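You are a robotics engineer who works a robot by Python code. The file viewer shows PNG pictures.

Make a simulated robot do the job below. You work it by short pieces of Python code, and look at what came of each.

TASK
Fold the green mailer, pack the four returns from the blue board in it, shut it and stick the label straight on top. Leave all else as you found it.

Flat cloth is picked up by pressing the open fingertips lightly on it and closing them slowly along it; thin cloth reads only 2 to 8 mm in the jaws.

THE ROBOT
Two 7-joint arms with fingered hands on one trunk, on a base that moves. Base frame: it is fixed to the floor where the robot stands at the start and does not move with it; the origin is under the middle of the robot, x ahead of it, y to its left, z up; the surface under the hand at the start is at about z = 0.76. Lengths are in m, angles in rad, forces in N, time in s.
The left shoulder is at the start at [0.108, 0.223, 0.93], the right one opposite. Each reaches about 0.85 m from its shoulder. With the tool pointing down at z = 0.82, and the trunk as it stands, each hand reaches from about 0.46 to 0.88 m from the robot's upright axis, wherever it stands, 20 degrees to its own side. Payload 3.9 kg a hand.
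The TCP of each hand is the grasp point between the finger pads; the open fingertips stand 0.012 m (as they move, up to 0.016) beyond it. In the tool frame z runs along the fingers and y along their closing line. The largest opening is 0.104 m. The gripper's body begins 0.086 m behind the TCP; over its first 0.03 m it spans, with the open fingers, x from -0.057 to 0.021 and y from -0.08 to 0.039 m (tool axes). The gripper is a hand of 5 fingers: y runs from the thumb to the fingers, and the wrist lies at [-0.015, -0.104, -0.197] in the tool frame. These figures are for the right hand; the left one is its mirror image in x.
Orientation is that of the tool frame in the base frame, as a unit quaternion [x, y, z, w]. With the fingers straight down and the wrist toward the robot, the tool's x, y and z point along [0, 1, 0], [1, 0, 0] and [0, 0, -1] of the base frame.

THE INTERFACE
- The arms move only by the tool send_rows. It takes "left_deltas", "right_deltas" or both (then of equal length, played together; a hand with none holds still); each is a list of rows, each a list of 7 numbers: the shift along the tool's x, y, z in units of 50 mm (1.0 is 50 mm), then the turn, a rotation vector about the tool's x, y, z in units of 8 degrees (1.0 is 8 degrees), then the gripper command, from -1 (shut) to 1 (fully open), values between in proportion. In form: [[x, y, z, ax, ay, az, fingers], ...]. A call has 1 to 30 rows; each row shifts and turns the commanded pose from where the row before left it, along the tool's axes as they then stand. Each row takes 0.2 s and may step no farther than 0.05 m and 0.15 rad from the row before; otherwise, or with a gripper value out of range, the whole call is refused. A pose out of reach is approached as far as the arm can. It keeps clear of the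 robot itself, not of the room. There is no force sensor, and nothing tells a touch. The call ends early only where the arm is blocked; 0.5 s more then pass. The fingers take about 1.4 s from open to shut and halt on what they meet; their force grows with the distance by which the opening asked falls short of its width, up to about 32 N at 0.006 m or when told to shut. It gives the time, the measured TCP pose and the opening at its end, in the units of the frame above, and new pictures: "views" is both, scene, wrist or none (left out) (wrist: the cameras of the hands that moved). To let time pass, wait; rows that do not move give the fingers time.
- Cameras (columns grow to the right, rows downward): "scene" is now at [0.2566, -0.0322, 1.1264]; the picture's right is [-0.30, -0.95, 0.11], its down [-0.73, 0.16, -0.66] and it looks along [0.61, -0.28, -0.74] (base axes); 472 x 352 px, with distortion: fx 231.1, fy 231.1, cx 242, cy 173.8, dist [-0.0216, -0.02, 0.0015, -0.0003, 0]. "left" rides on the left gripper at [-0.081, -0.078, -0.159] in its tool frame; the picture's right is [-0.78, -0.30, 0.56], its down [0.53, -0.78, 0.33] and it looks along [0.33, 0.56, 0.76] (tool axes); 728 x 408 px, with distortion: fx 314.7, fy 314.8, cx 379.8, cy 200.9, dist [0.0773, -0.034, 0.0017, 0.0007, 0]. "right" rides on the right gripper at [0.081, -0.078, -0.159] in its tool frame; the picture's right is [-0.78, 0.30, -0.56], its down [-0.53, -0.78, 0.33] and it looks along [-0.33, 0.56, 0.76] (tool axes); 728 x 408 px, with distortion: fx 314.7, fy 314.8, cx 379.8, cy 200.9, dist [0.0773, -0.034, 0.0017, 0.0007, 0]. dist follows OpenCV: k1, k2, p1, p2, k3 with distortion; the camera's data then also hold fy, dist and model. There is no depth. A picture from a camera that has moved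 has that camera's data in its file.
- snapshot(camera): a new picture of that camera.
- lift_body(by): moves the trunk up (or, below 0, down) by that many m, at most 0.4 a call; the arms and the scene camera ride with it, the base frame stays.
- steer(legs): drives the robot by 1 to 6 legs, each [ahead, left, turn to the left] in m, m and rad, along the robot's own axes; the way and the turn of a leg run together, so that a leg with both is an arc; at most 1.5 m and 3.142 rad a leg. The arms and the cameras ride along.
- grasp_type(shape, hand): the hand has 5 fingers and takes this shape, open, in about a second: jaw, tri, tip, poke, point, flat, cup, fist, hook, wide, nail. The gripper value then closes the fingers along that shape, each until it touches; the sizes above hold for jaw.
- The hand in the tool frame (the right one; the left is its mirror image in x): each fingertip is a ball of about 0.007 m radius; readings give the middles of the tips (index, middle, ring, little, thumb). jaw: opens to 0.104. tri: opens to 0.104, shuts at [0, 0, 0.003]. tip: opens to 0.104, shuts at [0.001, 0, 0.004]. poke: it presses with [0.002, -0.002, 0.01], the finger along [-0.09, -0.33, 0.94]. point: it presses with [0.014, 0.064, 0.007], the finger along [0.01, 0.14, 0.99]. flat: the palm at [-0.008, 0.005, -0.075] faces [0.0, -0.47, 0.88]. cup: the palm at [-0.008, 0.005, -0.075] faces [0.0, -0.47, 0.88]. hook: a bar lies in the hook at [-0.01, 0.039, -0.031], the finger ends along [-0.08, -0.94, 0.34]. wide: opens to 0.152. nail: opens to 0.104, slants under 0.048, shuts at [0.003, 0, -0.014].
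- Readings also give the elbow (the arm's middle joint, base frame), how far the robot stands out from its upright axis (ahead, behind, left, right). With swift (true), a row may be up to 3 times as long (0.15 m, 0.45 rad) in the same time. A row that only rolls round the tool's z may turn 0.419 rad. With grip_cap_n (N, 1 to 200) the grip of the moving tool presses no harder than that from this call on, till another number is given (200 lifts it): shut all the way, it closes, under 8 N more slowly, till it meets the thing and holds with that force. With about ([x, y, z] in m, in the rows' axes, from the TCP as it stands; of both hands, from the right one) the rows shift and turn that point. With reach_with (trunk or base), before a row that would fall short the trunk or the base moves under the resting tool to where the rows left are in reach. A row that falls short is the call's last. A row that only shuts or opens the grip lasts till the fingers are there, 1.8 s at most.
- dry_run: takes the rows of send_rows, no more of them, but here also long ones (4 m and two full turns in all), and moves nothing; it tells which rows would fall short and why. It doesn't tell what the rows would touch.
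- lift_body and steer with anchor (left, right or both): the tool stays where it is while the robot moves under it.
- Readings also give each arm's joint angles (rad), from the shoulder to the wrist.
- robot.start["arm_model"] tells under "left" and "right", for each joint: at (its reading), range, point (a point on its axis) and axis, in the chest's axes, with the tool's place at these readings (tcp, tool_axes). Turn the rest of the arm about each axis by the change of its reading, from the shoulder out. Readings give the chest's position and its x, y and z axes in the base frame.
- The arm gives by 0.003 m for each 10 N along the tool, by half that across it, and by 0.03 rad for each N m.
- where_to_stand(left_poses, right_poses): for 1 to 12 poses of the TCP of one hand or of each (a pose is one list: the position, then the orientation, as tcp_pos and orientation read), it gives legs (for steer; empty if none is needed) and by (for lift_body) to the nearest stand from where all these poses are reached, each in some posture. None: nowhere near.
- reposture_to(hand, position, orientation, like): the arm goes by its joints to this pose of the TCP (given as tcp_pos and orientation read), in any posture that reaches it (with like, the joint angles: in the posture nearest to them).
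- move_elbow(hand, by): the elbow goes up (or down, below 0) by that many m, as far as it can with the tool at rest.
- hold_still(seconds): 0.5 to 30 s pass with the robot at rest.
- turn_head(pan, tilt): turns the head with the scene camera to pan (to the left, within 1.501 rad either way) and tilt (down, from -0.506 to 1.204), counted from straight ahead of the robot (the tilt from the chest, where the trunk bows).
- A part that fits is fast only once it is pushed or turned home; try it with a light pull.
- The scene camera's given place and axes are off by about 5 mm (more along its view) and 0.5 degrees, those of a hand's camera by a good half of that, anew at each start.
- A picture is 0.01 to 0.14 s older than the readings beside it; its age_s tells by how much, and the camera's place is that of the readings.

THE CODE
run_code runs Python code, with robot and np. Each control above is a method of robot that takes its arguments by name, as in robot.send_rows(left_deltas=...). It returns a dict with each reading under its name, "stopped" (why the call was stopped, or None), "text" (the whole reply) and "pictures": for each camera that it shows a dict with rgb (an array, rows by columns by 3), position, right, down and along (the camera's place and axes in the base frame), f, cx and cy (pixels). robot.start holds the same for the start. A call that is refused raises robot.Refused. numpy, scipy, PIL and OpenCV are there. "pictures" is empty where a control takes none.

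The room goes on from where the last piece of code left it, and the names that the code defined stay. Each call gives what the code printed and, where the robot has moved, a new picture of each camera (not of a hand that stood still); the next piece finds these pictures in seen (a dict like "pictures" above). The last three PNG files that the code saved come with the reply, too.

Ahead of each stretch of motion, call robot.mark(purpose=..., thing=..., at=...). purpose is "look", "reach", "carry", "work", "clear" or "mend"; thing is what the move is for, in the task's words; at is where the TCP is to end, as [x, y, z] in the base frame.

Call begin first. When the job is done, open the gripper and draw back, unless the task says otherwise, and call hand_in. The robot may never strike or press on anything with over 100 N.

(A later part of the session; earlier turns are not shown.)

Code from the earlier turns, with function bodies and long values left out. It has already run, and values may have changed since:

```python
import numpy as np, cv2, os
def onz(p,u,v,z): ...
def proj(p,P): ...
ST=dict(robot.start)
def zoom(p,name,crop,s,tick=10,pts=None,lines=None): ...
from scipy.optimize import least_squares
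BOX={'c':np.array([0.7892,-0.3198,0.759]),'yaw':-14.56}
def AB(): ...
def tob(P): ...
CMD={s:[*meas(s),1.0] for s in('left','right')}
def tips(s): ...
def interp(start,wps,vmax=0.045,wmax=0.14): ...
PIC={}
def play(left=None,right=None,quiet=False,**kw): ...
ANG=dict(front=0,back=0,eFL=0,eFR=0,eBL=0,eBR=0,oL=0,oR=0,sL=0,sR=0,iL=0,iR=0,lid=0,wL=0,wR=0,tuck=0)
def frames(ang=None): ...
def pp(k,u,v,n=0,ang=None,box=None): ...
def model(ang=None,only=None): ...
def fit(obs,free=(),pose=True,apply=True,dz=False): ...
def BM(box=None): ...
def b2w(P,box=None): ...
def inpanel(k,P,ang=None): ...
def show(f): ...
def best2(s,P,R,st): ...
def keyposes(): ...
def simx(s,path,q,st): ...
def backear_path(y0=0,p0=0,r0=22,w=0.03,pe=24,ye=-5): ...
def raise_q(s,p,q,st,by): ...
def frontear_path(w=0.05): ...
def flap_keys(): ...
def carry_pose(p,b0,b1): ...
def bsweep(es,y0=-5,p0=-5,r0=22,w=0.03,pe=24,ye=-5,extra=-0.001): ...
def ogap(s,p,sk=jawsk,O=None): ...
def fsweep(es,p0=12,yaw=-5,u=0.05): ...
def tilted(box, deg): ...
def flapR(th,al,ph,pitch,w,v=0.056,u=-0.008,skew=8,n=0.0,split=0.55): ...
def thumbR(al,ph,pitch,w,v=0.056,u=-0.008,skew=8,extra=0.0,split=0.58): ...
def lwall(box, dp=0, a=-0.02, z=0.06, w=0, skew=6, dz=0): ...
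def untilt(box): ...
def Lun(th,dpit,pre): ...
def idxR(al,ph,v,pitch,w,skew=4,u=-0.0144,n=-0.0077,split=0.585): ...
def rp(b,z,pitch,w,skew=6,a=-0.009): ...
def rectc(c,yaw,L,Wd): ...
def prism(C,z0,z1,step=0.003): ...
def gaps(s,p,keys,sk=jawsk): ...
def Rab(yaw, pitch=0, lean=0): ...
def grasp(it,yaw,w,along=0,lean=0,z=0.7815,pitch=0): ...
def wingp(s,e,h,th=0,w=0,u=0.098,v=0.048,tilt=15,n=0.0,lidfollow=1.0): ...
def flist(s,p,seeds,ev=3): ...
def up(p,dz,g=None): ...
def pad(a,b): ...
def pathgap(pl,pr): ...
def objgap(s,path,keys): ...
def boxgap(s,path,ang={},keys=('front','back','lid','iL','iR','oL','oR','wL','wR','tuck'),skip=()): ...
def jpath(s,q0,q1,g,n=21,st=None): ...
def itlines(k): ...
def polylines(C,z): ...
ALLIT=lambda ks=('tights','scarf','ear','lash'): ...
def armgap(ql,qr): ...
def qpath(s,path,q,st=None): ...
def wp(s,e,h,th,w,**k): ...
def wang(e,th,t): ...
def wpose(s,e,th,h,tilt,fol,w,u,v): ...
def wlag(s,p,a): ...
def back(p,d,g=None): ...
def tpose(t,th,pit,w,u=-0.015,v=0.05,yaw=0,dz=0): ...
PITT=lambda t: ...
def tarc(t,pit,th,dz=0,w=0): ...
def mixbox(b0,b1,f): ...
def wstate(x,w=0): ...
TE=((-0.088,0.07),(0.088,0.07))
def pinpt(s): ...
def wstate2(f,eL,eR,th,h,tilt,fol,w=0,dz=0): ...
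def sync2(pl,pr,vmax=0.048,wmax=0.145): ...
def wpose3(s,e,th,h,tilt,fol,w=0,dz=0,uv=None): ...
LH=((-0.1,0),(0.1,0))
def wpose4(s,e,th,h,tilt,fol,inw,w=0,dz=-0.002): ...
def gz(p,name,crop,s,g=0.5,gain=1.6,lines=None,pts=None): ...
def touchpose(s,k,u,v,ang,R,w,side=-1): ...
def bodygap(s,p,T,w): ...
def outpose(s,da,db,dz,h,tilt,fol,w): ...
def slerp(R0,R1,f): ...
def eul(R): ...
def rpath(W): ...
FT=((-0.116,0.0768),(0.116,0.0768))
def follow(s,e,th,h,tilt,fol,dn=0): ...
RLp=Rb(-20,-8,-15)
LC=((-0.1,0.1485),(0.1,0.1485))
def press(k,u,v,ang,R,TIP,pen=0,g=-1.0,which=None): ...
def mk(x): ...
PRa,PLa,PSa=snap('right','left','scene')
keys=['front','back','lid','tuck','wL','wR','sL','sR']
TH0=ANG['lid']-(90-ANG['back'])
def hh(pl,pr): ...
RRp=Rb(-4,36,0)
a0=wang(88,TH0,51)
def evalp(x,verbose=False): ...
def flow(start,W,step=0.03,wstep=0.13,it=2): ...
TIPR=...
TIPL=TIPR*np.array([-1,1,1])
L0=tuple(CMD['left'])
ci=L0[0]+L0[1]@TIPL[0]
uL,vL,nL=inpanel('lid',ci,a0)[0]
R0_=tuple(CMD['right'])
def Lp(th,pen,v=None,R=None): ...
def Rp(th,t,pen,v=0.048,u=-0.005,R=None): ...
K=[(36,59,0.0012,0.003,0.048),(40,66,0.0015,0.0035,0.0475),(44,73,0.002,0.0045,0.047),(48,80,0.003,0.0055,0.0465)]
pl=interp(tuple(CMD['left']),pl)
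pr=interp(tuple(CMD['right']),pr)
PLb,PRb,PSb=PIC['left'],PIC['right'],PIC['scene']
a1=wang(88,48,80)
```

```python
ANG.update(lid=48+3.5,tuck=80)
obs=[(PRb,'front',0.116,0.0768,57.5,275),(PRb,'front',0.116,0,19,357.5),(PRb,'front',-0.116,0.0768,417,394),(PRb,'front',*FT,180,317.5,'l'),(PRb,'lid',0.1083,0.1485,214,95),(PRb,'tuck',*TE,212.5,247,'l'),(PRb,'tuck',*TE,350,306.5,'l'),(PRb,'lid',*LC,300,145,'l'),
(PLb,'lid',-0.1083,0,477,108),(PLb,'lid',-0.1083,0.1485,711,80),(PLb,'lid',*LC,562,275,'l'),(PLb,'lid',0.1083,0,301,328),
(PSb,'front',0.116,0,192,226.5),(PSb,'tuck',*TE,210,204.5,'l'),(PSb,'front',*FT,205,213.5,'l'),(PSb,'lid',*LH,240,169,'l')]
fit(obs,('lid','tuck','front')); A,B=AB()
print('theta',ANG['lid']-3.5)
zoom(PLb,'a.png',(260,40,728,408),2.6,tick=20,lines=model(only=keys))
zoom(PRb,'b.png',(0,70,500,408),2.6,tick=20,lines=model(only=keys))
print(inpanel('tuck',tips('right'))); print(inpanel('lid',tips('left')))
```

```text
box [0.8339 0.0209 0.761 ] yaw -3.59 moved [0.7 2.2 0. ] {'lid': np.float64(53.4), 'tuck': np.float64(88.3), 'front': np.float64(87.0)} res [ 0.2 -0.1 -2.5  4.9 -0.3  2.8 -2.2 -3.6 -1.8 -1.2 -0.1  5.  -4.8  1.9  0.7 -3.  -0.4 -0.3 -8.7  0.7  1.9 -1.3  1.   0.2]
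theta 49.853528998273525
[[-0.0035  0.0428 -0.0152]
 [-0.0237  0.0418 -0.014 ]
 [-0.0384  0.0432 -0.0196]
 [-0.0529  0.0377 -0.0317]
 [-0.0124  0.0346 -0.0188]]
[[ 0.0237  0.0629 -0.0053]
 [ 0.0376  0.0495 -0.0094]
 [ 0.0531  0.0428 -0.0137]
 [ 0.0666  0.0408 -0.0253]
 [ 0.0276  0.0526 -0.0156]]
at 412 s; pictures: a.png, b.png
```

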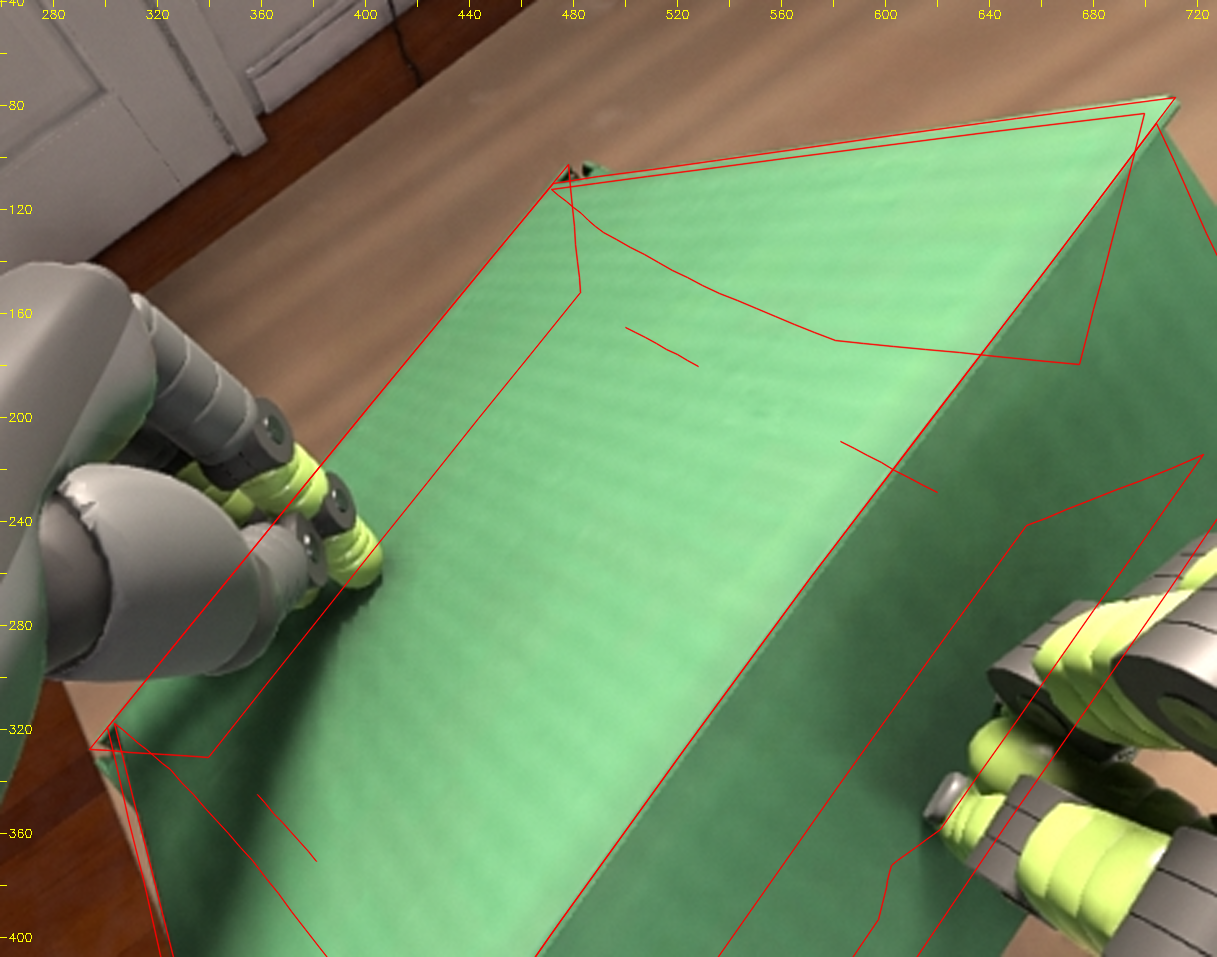

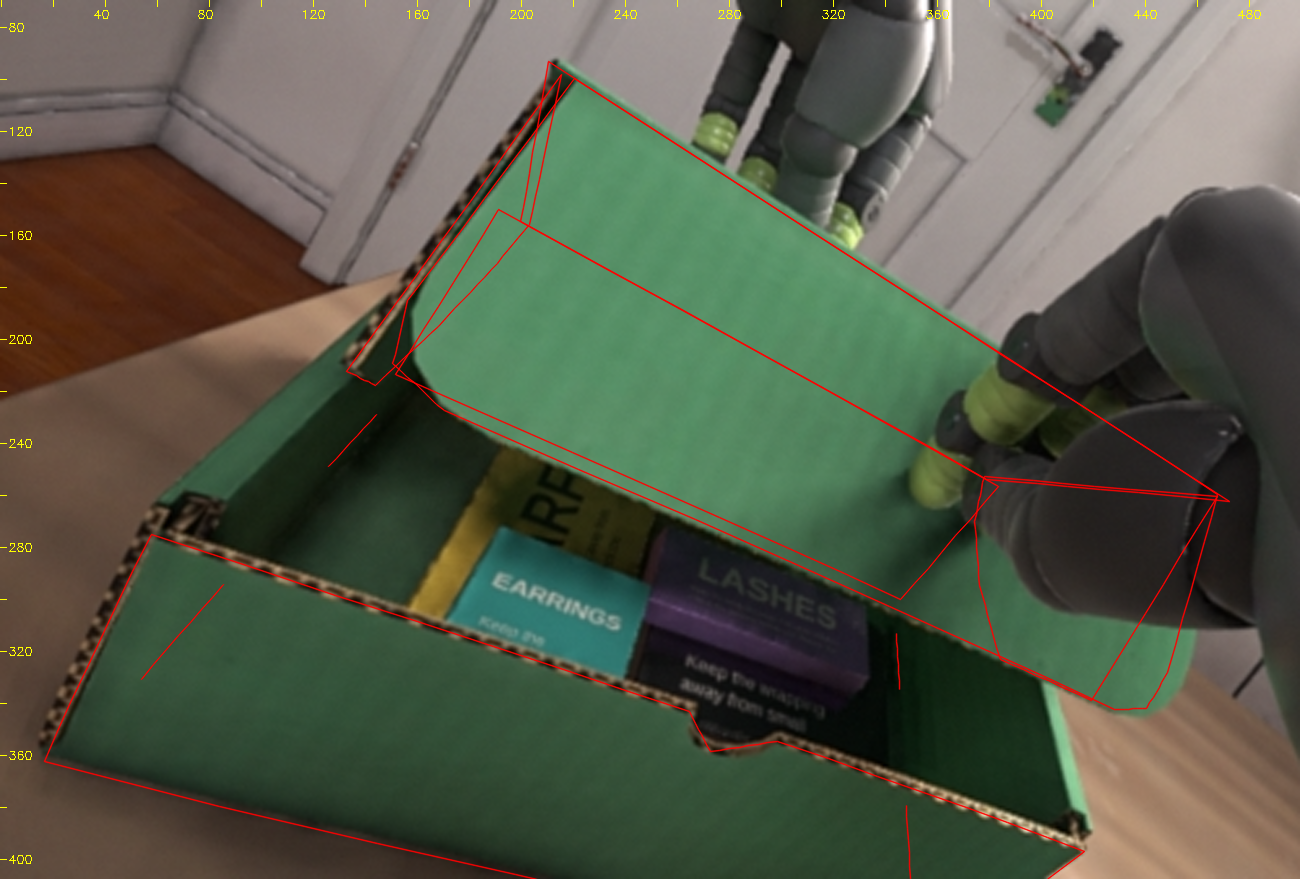

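```python
def fit7(obs,free,contacts=(),apply=True,wc=1500,prior=0.3):
    """obs: (pic,panel,u,v,n,px,py) or (pic,panel,(u1,v1),(u2,v2),n,px,py,'l'); contacts: (panel,points,n)"""
    def unpack(x): return {'c':BOX['c']+np.array([x[0],x[1],0]),'yaw':BOX['yaw']+x[2]*100},{k:ANG[k]+x[3+i]*100 for i,k in enumerate(free)}
    def f(x):
        box,ang=unpack(x); F=frames(ang); out=[]
        for o in obs:
            O,U,V,N=F[o[1]]; O=O+o[4]*N
            if len(o)==7: out+=list(proj(o[0],b2w(O+o[2]*U+o[3]*V,box))[0]-o[5:7])
            else:
                uv=proj(o[0],b2w(np.linspace(O+o[2][0]*U+o[2][1]*V,O+o[3][0]*U+o[3][1]*V,12),box)); q=np.array(o[5:7],float)
                i=np.argmin(np.linalg.norm((uv[1:]+uv[:-1])/2-q,axis=1)); d=uv[i+1]-uv[i]; d/=np.linalg.norm(d); e=q-uv[i]; out.append(d[0]*e[1]-d[1]*e[0])
        for k,P,n in contacts:
            O,U,V,N=F[k]; Ow=b2w(O,box); Nw=b2w(O+N,box)-Ow; out.append(wc*(((np.atleast_2d(P)-Ow)@np.ravel(Nw)).max()-n))
        return np.r_[out,x[:3]*5,x[3:]*prior]
    s=least_squares(f,np.zeros(3+len(free)),x_scale=0.01); box,ang=unpack(s.x)
    g=dict(ANG); g.update(ang)
    print('box',np.round(box['c'],4),'yaw %.2f'%box['yaw'],'moved',np.round(tob(box['c'])*1000,1),{k:round(float(v),1) for k,v in ang.items()},'theta %.1f'%(g['lid']-90+g['back']),'res',np.round(s.fun[:-(3+len(free))],1))
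    if apply: BOX.update(box); ANG.update(ang)
h=-0.0017
obs=[(PRb,'front',0.116,0.0768,0,57.5,275),(PRb,'front',0.116,0,0,19,357.5),(PRb,'front',-0.116,0.0768,0,417,394),(PRb,'front',*FT,0,180,317.5,'l'),(PRb,'front',0,0.066,0,277,357),(PRb,'lid',0.1083,0.1485,h,213.5,93.5),(PRb,'tuck',*TE,h,212.5,247,'l'),(PRb,'tuck',*TE,h,350,306.5,'l'),(PRb,'lid',*LC,h,300,145,'l'),
(PRb,'tuck',(0.103,0),(0.103,0.055),h,187,139,'l'),(PRb,'tuck',(-0.103,0),(-0.103,0.055),h,458,318,'l'),
(PLb,'lid',-0.1083,0,h,474,108),(PLb,'lid',-0.1083,0.1485,h,712,77),(PLb,'lid',*LC,h,560,273,'l'),(PLb,'tuck',(-0.103,0),(-0.103,0.055),h,720,110,'l'),
(PSb,'front',0.116,0,0,192,226.5),(PSb,'tuck',*TE,h,210,204.5,'l'),(PSb,'front',*FT,0,205,213.5,'l'),(PSb,'lid',*LH,h,240,169,'l')]
fit7(obs,('lid','tuck','front'),apply=False)
fit7(obs,('lid','tuck','front'),[('tuck',tips('right'),-0.0078),('lid',tips('left'),-0.0078)],apply=False)
fit7(obs,('lid','tuck','front','back'),[('tuck',tips('right'),-0.0078),('lid',tips('left'),-0.0078)],apply=False)
```

```text
box [0.8348 0.0205 0.761 ] yaw -3.91 moved [ 0.9 -0.3  0. ] {'lid': 53.9, 'tuck': 83.4, 'front': 86.4} theta 50.4 res [ 0.9 -1.2 -0.6  2.3 -0.3  3.6 -2.9 -4.5  1.3 -1.8 -1.  -1.1  0.5  4.   2.5 -1.4 -2.7 -0.5 -1.2 -1.  -0.8  2.4  0.7  1.4 -0.7  0.9 -0.5]
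box [0.8348 0.0207 0.761 ] yaw -3.83 moved [ 0.9 -0.2  0. ] {'lid': 54.0, 'tuck': 80.5, 'front': 86.5} theta 50.5 res [ 0.7 -1.  -0.9  2.6 -0.4  3.3 -2.8 -4.5  1.2 -2.3 -0.6 -1.5  0.1  4.6  2.   0.7 -3.  -0.3 -1.4 -0.3 -0.2  3.4  0.7  1.5 -0.4  0.9 -0.5 -2.5  3.6]
box [0.8368 0.021  0.761 ] yaw -3.44 moved [2.9 0.2 0. ] {'lid': 51.5, 'tuck': 81.8, 'front': 85.2, 'back': 88.7} theta 50.2 res [ 0.2 -0.   1.   0.7 -0.7  1.9 -2.5 -4.3  0.6 -2.8 -1.6 -0.9 -0.1  3.8  1.5  0.3 -3.4  0.7 -1.2 -1.5  1.4  3.8  0.7  1.1 -0.4  1.  -0.3 -2.4  3.1]
at 412 s; pictures: none, as the robot has not moved
```

```python
fit7(obs,('lid','tuck','front'),[('tuck',tips('right'),-0.0078),('lid',tips('left'),-0.0078)]); A,B=AB()
def cur():
    L0=CMD['left'];R0_=CMD['right']
    return inpanel('lid',L0[0]+L0[1]@TIPL[0])[0],inpanel('tuck',R0_[0]+R0_[1]@TIPR[0])[0]
cl_,cr_=cur(); print(cl_,cr_); uL,vL=cl_[:2]; uR=cr_[0]
def edge(th,t): return np.round(tob(pp('tuck',0,0.07,-0.0017,wang(88,th,t))),4)
print('front inner top',np.round(tob(pp('front',0.05,0.0768,0.0017)),4))
for th,t in[(50.5,80.5),(54,89),(57,96),(60,101),(62,102),(64,102),(66,102),(68,102),(70,100)]: print(th,t,edge(th,t))
```

```text
box [0.8348 0.0207 0.761 ] yaw -3.83 moved [ 0.9 -0.2  0. ] {'lid': 54.0, 'tuck': 80.5, 'front': 86.5} theta 50.5 res [ 0.7 -1.  -0.9  2.6 -0.4  3.3 -2.8 -4.5  1.2 -2.3 -0.6 -1.5  0.1  4.6  2.   0.7 -3.  -0.3 -1.4 -0.3 -0.2  3.4  0.7  1.5 -0.4  0.9 -0.5 -2.5  3.6]
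[ 0.0221  0.0595 -0.0075] [-0.0061  0.041  -0.0077]
front inner top [-0.0815  0.05    0.0788]
50.5 80.5 [-0.0853 -0.      0.1303]
54 89 [-0.0804  0.      0.1129]
57 96 [-0.0746 -0.      0.0997]
60 101 [-0.0698  0.      0.0891]
62 102 [-0.0688  0.      0.0834]
64 102 [-0.0689 -0.      0.078 ]
66 102 [-0.0687  0.      0.0727]
68 102 [-0.0683 -0.      0.0674]
70 100 [-0.0702  0.      0.0626]
at 412 s; pictures: none, as the robot has not moved
```

```python
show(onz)
print('ear far',np.round(tob(np.array([onz(PRb,191,272,0.7933),onz(PRb,247,296,0.7933)]).reshape(-1,3)),4))
print('lash near',np.round(tob(np.array([onz(PRb,248,299,0.791),onz(PRb,334,330,0.791)]).reshape(-1,3)),4))
print('scarf far (scene)',np.round(tob(np.array([onz(PSa,205.3,188,0.778),onz(PSa,222,187,0.778)]).reshape(-1,3)),4))
print('ear far (scene)',np.round(tob(np.array([onz(PSa,208.5,200,0.7933),onz(PSa,224,199.5,0.7933)]).reshape(-1,3)),4))
print('tights far right',np.round(tob(np.array([onz(PRa,356,345,0.779)]).reshape(-1,3)),4))
gz(PRa,'a.png',(260,300,500,408),5)
```

```text
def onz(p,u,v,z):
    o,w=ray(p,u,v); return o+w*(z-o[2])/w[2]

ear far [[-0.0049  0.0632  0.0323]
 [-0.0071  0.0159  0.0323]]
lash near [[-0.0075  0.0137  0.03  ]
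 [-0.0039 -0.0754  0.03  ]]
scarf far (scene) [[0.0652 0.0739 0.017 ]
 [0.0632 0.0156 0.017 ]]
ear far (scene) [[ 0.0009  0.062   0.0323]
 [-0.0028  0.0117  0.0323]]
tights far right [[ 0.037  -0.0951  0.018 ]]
at 412 s; pictures: a.png
```

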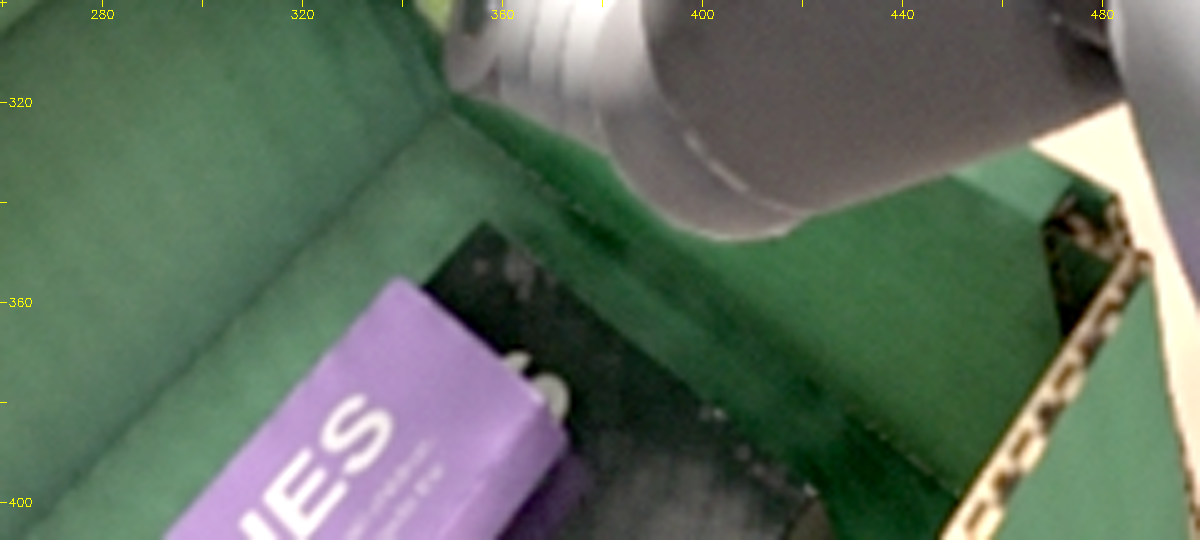

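```python
print(np.round(tob(onz(PRa,423,399,0.779)),4))
K=[(52.5,85,0.0018,0.0013,0.041),(54.5,90,0.0026,0.0017,0.041),(56.5,95,0.0034,0.002,0.041),(58.5,99,0.004,0.0025,0.041),(60,101.5,0.0045,0.0028,0.041)]
pl=[Lp(k[0],k[2]) for k in K]; pr=[Rp(k[0],k[1],k[3],k[4],u=uR) for k in K]
print(np.round(tob(CMD['left'][0]),4),np.round(tob(CMD['right'][0]),4))
for a,b in zip(pl,pr): print(np.round(tob(a[0]),4),np.round(tob(b[0]),4),hh(a,b))
print(simx('right',pr,np.array(ST['right_joint angles']),None)[1])
robot.mark(purpose='work',thing='lid and tuck flap of the green mailer',at=[float(v) for v in pr[-1][0]])
r=play(left=pl,right=pr,views='both')
PLb,PRb,PSb=PIC['left'],PIC['right'],PIC['scene']
a1=wang(88,60,101.5)
zoom(PLb,'a.png',(260,40,728,408),2.6,tick=20,lines=model(a1,only=keys))
zoom(PRb,'b.png',(0,40,500,408),2.6,tick=20,lines=model(a1,only=keys))
zoom(PSb,'c.png',(140,110,330,260),6,tick=10,lines=model(a1,only=keys))
print(inpanel('tuck',tips('right'),a1)); print(inpanel('lid',tips('left'),a1))
```

```text
[-0.0353 -0.095   0.018 ]
[0.0418 0.03   0.127 ] [-0.0737 -0.0116  0.1546]
[0.04   0.0299 0.1251] [-0.0741 -0.0116  0.1465] (0.08, 'c', 'i')
[0.0381 0.0299 0.1229] [-0.0735 -0.0116  0.1382] (0.083, 'c', 'p')
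[0.0363 0.0299 0.1207] [-0.0724 -0.0116  0.1304] (0.084, 't', 'itip')
[0.0347 0.0299 0.1185] [-0.0711 -0.0116  0.1234] (0.081, 't', 'itip')
[0.0336 0.0299 0.1168] [-0.0703 -0.0116  0.1185] (0.08, 't', 'i')
card 0.139 prn 0.138 tab 0.184 err 0.000 |q6| 1.51 jump 0.03 marg 0.45 q [ 0.91  0.21 -1.6   1.82 -0.4  -1.51  1.55]
t 414.0 stopped None
left tcp(box) [0.0361 0.0295 0.1177] off mm(a,b,z) [ 2.6 -0.4  0.9] rot [ 0.001 -0.003  0.003] w 0.0002
    q [1.473, 0.667, -1.74, 1.445, 1.414, -0.759, 0.661] clear [0.655 0.354 0.662 0.223]
right tcp(box) [-0.0735 -0.0135  0.1176] off mm(a,b,z) [-3.2 -1.9 -0.9] rot [-0.002  0.002 -0.003] w 0.0
    q [0.895, 0.206, -1.585, 1.833, -0.403, -1.522, 1.527] clear [0.14  0.139 0.499 0.186]
[[-0.008   0.0452 -0.0128]
 [-0.0254  0.0429 -0.0113]
 [-0.0408  0.0428 -0.0154]
 [-0.0552  0.0329 -0.0243]
 [-0.0152  0.0339 -0.0112]]
[[ 0.026   0.0621 -0.007 ]
 [ 0.0387  0.0503 -0.007 ]
 [ 0.0525  0.0422 -0.0095]
 [ 0.066   0.0383 -0.0207]
 [ 0.0277  0.0499 -0.0152]]
at 414 s; pictures: scene, right, left, a.png, b.png, c.png
```

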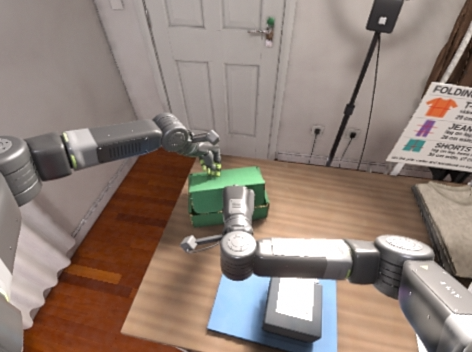

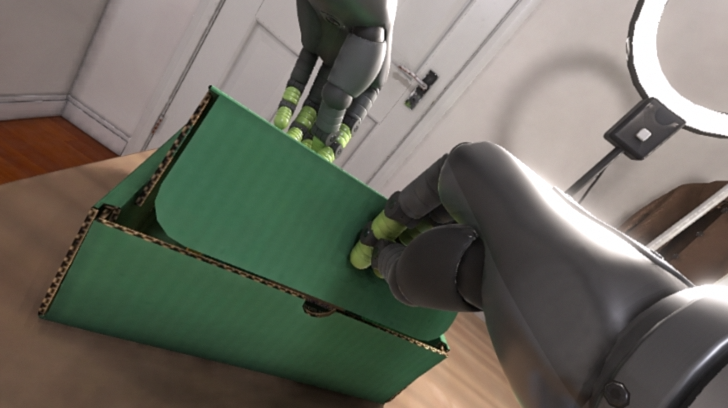

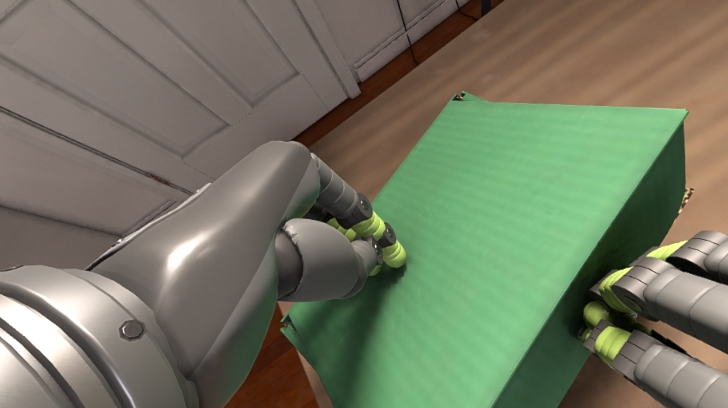

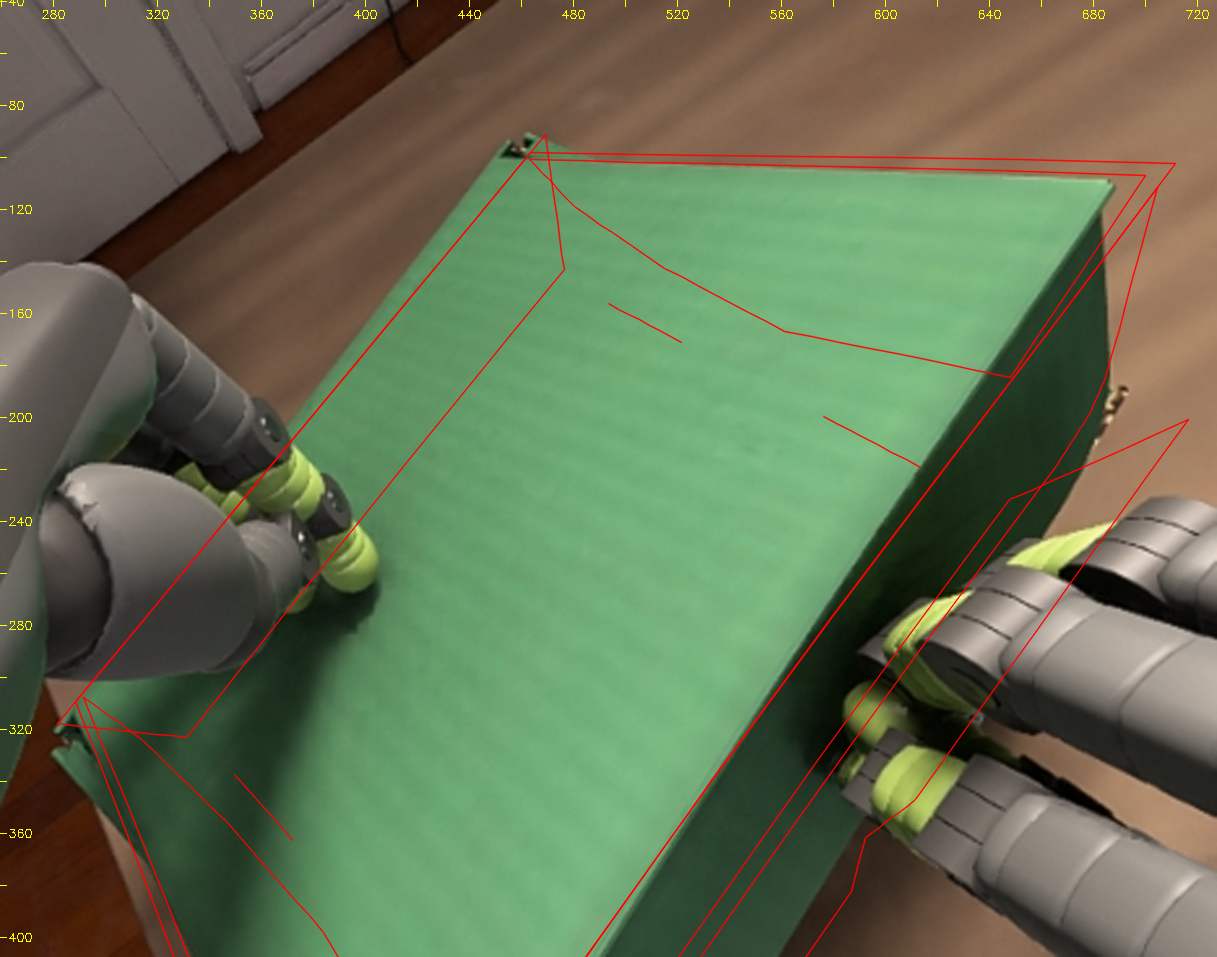

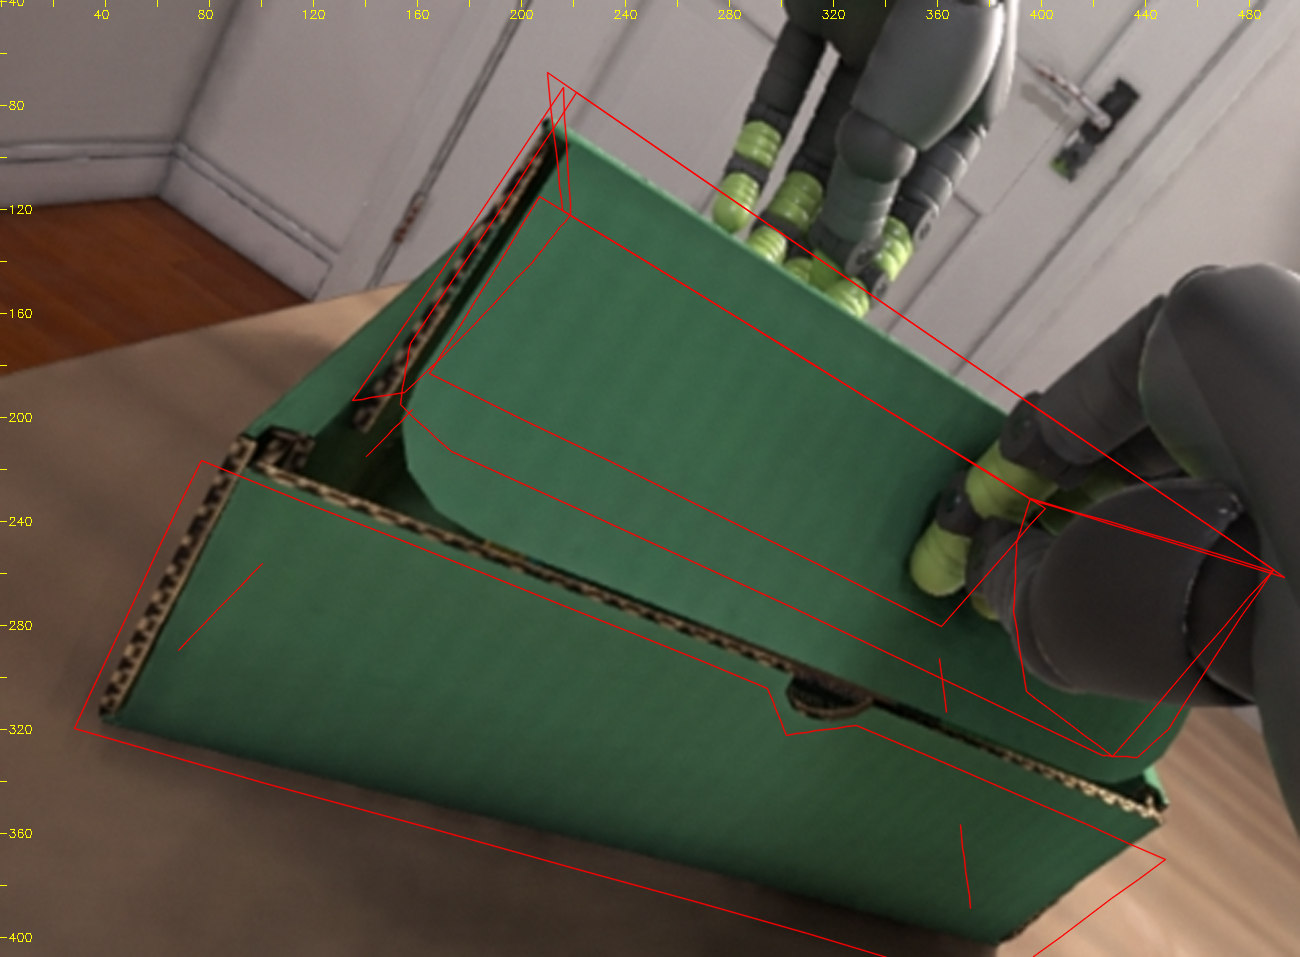

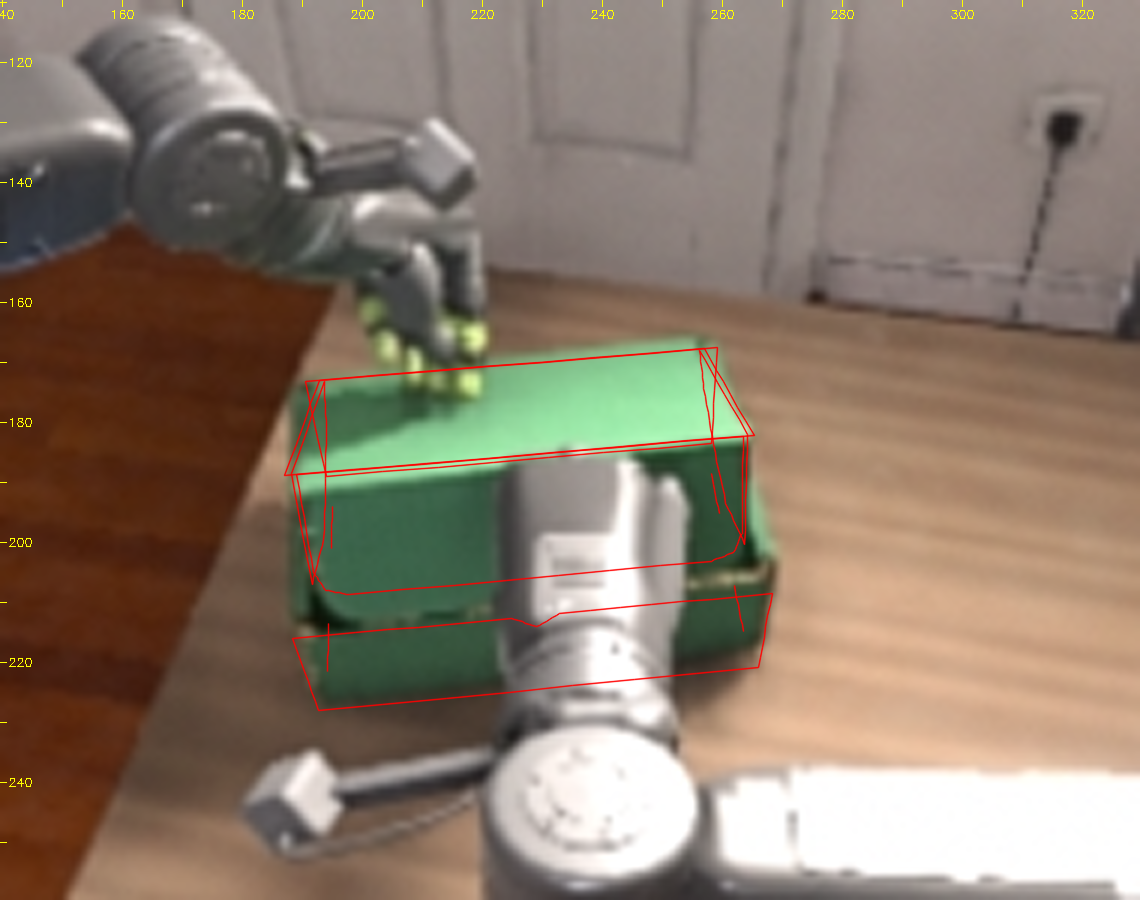

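```python
ANG.update(lid=63+3.5,tuck=92)
obs=[(PRb,'front',0.116,0.0768,0,98,218.5),(PRb,'front',0.116,0,0,42,315.5),(PRb,'front',-0.116,0.0768,0,446,354),(PRb,'front',-0.116,0,h,386,403),(PRb,'front',*FT,0,230,270,'l'),(PRb,'front',0,0.066,0,317,315),(PRb,'lid',0.1083,0.1485,h,211,85.5),
(PRb,'tuck',*TE,h,192,248,'l'),(PRb,'tuck',*TE,h,315,298,'l'),(PRb,'tuck',*TE,h,415,338,'l'),(PRb,'lid',*LC,h,269,123,'l'),(PRb,'lid',*LC,h,384.6,198,'l'),(PRb,'tuck',(0.103,0),(0.103,0.055),h,181,150,'l'),
(PLb,'lid',-0.1083,0,h,452,100.4),(PLb,'lid',-0.1083,0.1485,h,687,109.6),(PLb,'lid',*LC,h,567.7,288,'l'),(PLb,'tuck',(-0.103,0),(-0.103,0.055),h,686,167,'l'),(PLb,'tuck',*TE,h,663.8,242,'l'),(PLb,'tuck',*TE,h,567.7,393.8,'l'),(PLb,'lid',0.1083,0,h,290,314),
(PSb,'front',0.116,0,0,192.5,226),(PSb,'lid',*LC,h,205,189.5,'l'),(PSb,'front',*FT,0,255,206.5,'l'),(PSb,'lid',*LH,h,240,167.5,'l')]
fit7(obs,('lid','tuck','front'),apply=False)
fit7(obs,('lid','tuck','front','back'),[('tuck',tips('right'),-0.0078),('lid',tips('left'),-0.0078)],apply=False)
fit7(obs,('lid','tuck','front'),[('tuck',tips('right'),-0.0078),('lid',tips('left'),-0.0078)]); A,B=AB()
zoom(PLb,'a.png',(260,40,728,408),2.6,tick=20,lines=model(only=keys))
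zoom(PRb,'b.png',(0,40,500,408),2.6,tick=20,lines=model(only=keys))
gz(PRb,'c.png',(250,240,460,370),6)
print(inpanel('tuck',tips('right'))); print(inpanel('lid',tips('left'))); print(cur())
print('edge',np.round(tob(pp('tuck',0,0.07,-0.0017)),4),'front inner top',np.round(tob(pp('front',0.05,0.0768,0.0017)),4)); print(np.round(tob(tips('right')),4))
```

```text
box [0.8404 0.0191 0.761 ] yaw -1.25 moved [ 5.7 -1.2  0. ] {'lid': 67.6, 'tuck': 90.0, 'front': 88.5} theta 64.1 res [-2.5 -0.8 -1.9  6.6  0.1  0.5 -3.1  5.7 -1.5 -7.3 -1.1 -3.3  1.9  1.5 -0.4  0.5  2.9  1.9  1.1 -1.8 -6.2  1.3 -7.8 -4.9  3.1 -1.3 -1.  -5.8 -3.4  1.7  1.7
 -0.1 -0.3 -0.6]
box [0.8439 0.0194 0.761 ] yaw -0.91 moved [ 9.2 -0.6  0. ] {'lid': 63.5, 'tuck': 91.3, 'front': 86.1, 'back': 90.3} theta 63.7 res [-3.1  0.1  1.9  2.2 -0.5 -0.5 -4.   0.3 -1.1 -7.3 -1.9 -3.7  0.8  1.8 -0.7 -0.3  2.3  1.1  0.7 -1.5 -5.1  3.9 -8.5 -1.1  3.9 -1.6  0.2 -4.9 -0.3  1.6  0.9
  0.2 -0.5 -0.4 -4.  -2.1]
box [0.8403 0.0191 0.761 ] yaw -1.25 moved [ 5.6 -1.2  0. ] {'lid': 67.5, 'tuck': 89.9, 'front': 88.6} theta 64.0 res [-2.6 -0.8 -2.1  6.8  0.1  0.5 -3.1  5.8 -1.5 -7.3 -1.1 -3.3  1.6  1.5 -0.5  0.4  2.7  1.7  1.  -1.7 -6.2  1.5 -8.  -4.8  3.7 -0.6 -0.3 -5.8 -3.2  1.6  1.7
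 -0.1 -0.3 -0.6 -4.9 -1.5]
[[-0.0033  0.0387 -0.0116]
 [-0.0208  0.0366 -0.0111]
 [-0.036   0.0374 -0.0158]
 [-0.0502  0.029  -0.0265]
 [-0.0108  0.0274 -0.0118]]
[[ 0.0259  0.0654 -0.0094]
 [ 0.0382  0.0531 -0.0088]
 [ 0.0516  0.0444 -0.011 ]
 [ 0.0647  0.0391 -0.0221]
 [ 0.0269  0.0526 -0.0167]]
(array([ 0.022 ,  0.0632, -0.0063]), array([-0.0018,  0.0336, -0.0052]))
edge [-0.0826  0.      0.0834] front inner top [-0.0785  0.05    0.0788]
[[-0.0777 -0.0033  0.1159]
 [-0.0763 -0.0208  0.1176]
 [-0.0809 -0.036   0.119 ]
 [-0.0868 -0.0502  0.1312]
 [-0.0729 -0.0108  0.1261]]
at 414 s; pictures: a.png, b.png, c.png
```

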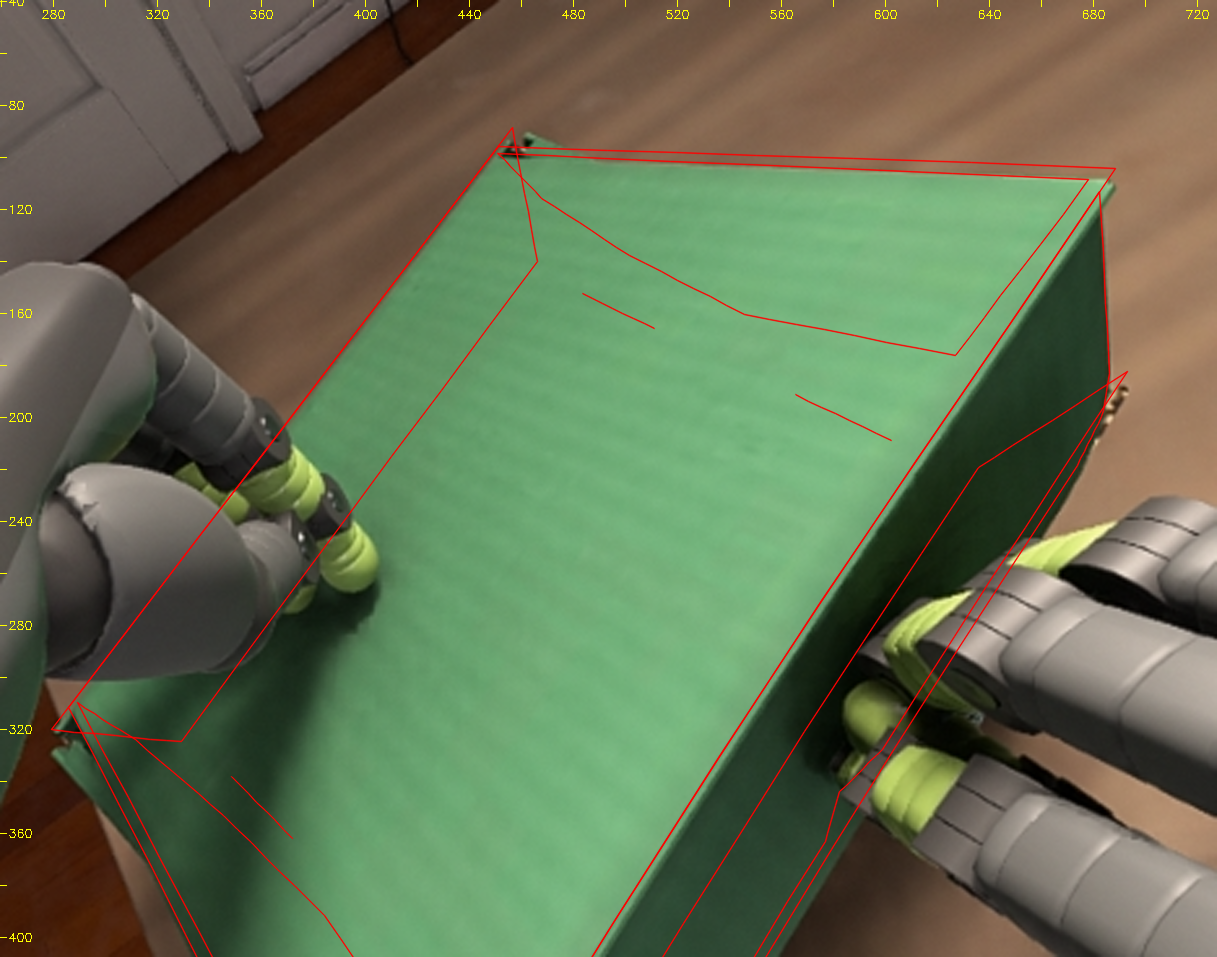

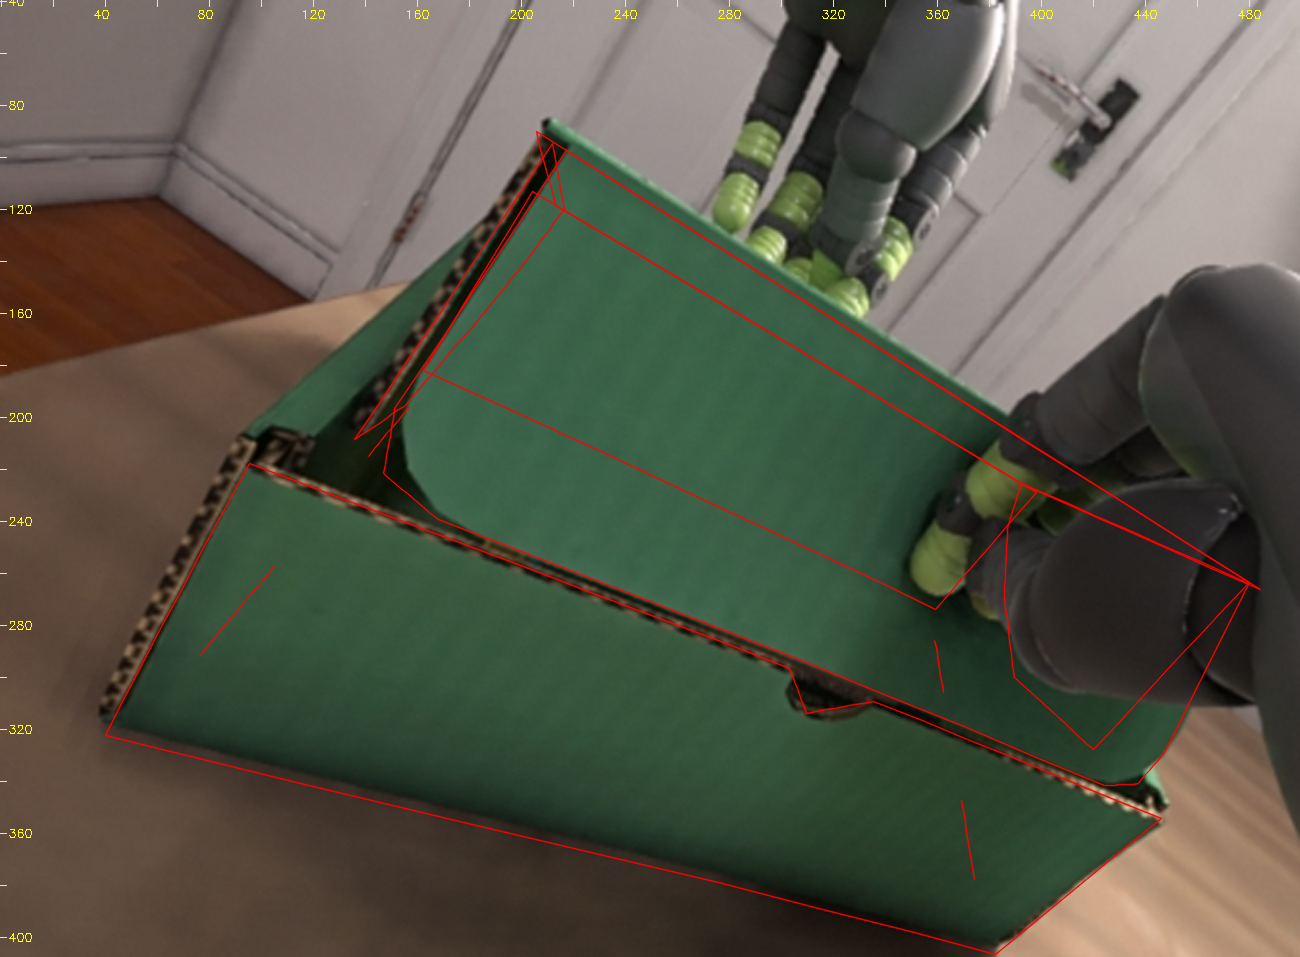

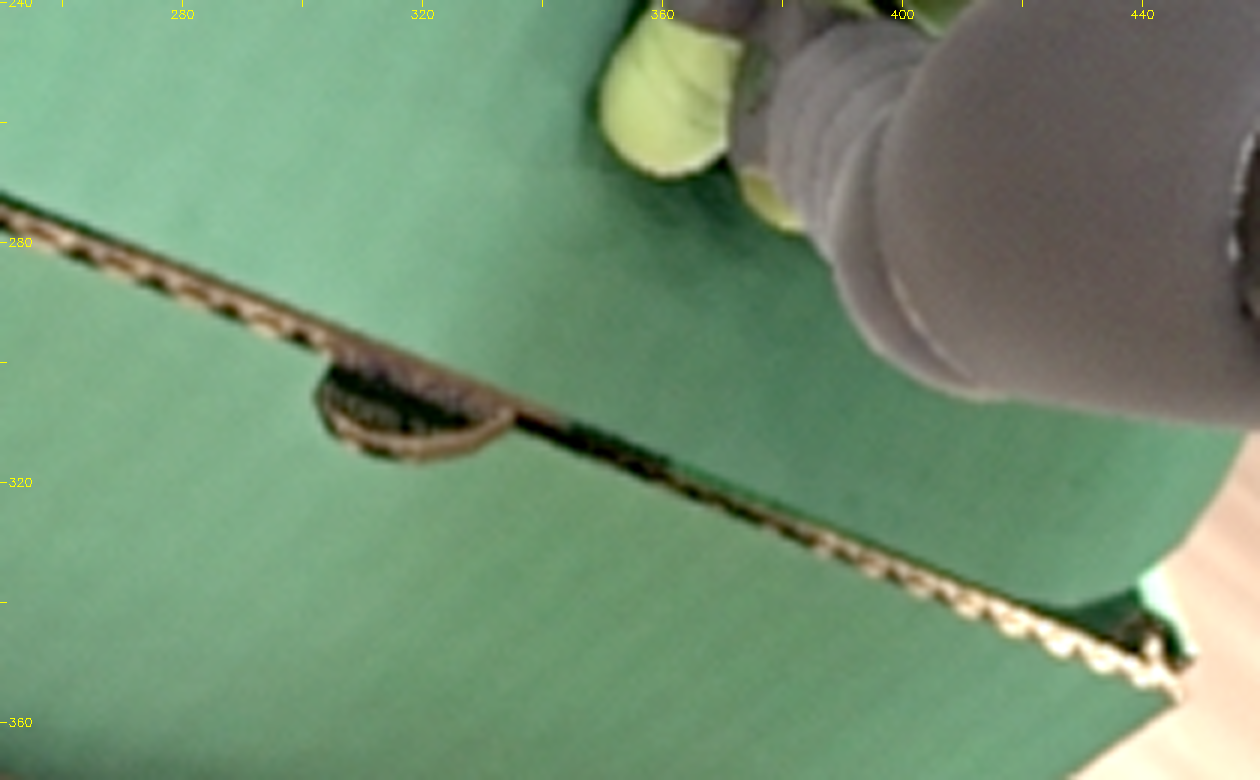

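```python
F=frames(); M_=BM()
nLid=M_@F['lid'][3]; a94=dict(tuck=94.0); nT=M_@frames(a94)['tuck'][3]; vT=M_@frames(a94)['tuck'][2]
L0=CMD['left']; R0_=CMD['right']
pl=[(L0[0]+nLid*d,L0[1],-1.0) for d in(0.0015,0.0023,0.0028,0.003)]
pr=[(R0_[0]+nT*d-vT*e,R0_[1],-1.0) for d,e in((0.001,0.0012),(0.003,0.0024),(0.0055,0.0033),(0.0075,0.004))]
print(np.round(tob(pr[-1][0])-tob(R0_[0]),4),np.round(tob(pl[-1][0])-tob(L0[0]),4))
robot.mark(purpose='work',thing='lid and tuck flap of the green mailer',at=[float(v) for v in pr[-1][0]])
r=play(left=pl,right=pr,views='both')
PLc,PRc,PSc=PIC['left'],PIC['right'],PIC['scene']
a1=dict(lid=ANG['lid']-1.3,tuck=99)
zoom(PLc,'a.png',(260,40,728,408),2.6,tick=20,lines=model(a1,only=keys))
zoom(PRc,'b.png',(0,40,500,408),2.6,tick=20,lines=model(a1,only=keys))
gz(PRc,'c.png',(250,240,460,370),6)
```

```text
[0.0085 0.     0.0009] [-0.0013  0.     -0.0027]
t 415.5 stopped None
left tcp(box) [0.0313 0.0308 0.1168] off mm(a,b,z) [3.2 0.9 2.7] rot [-0.004 -0.008  0.002] w 0.0002
    q [1.471, 0.67, -1.74, 1.452, 1.405, -0.756, 0.668] clear [0.654 0.352 0.663 0.222]
right tcp(box) [-0.0706 -0.0074  0.1194] off mm(a,b,z) [-2.8 -0.5 -0. ] rot [-0.002  0.002 -0.003] w 0.0
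    q [0.915, 0.201, -1.59, 1.812, -0.384, -1.51, 1.539] clear [0.143 0.14  0.496 0.186]
at 416 s; pictures: scene, right, a.png, b.png, c.png
```

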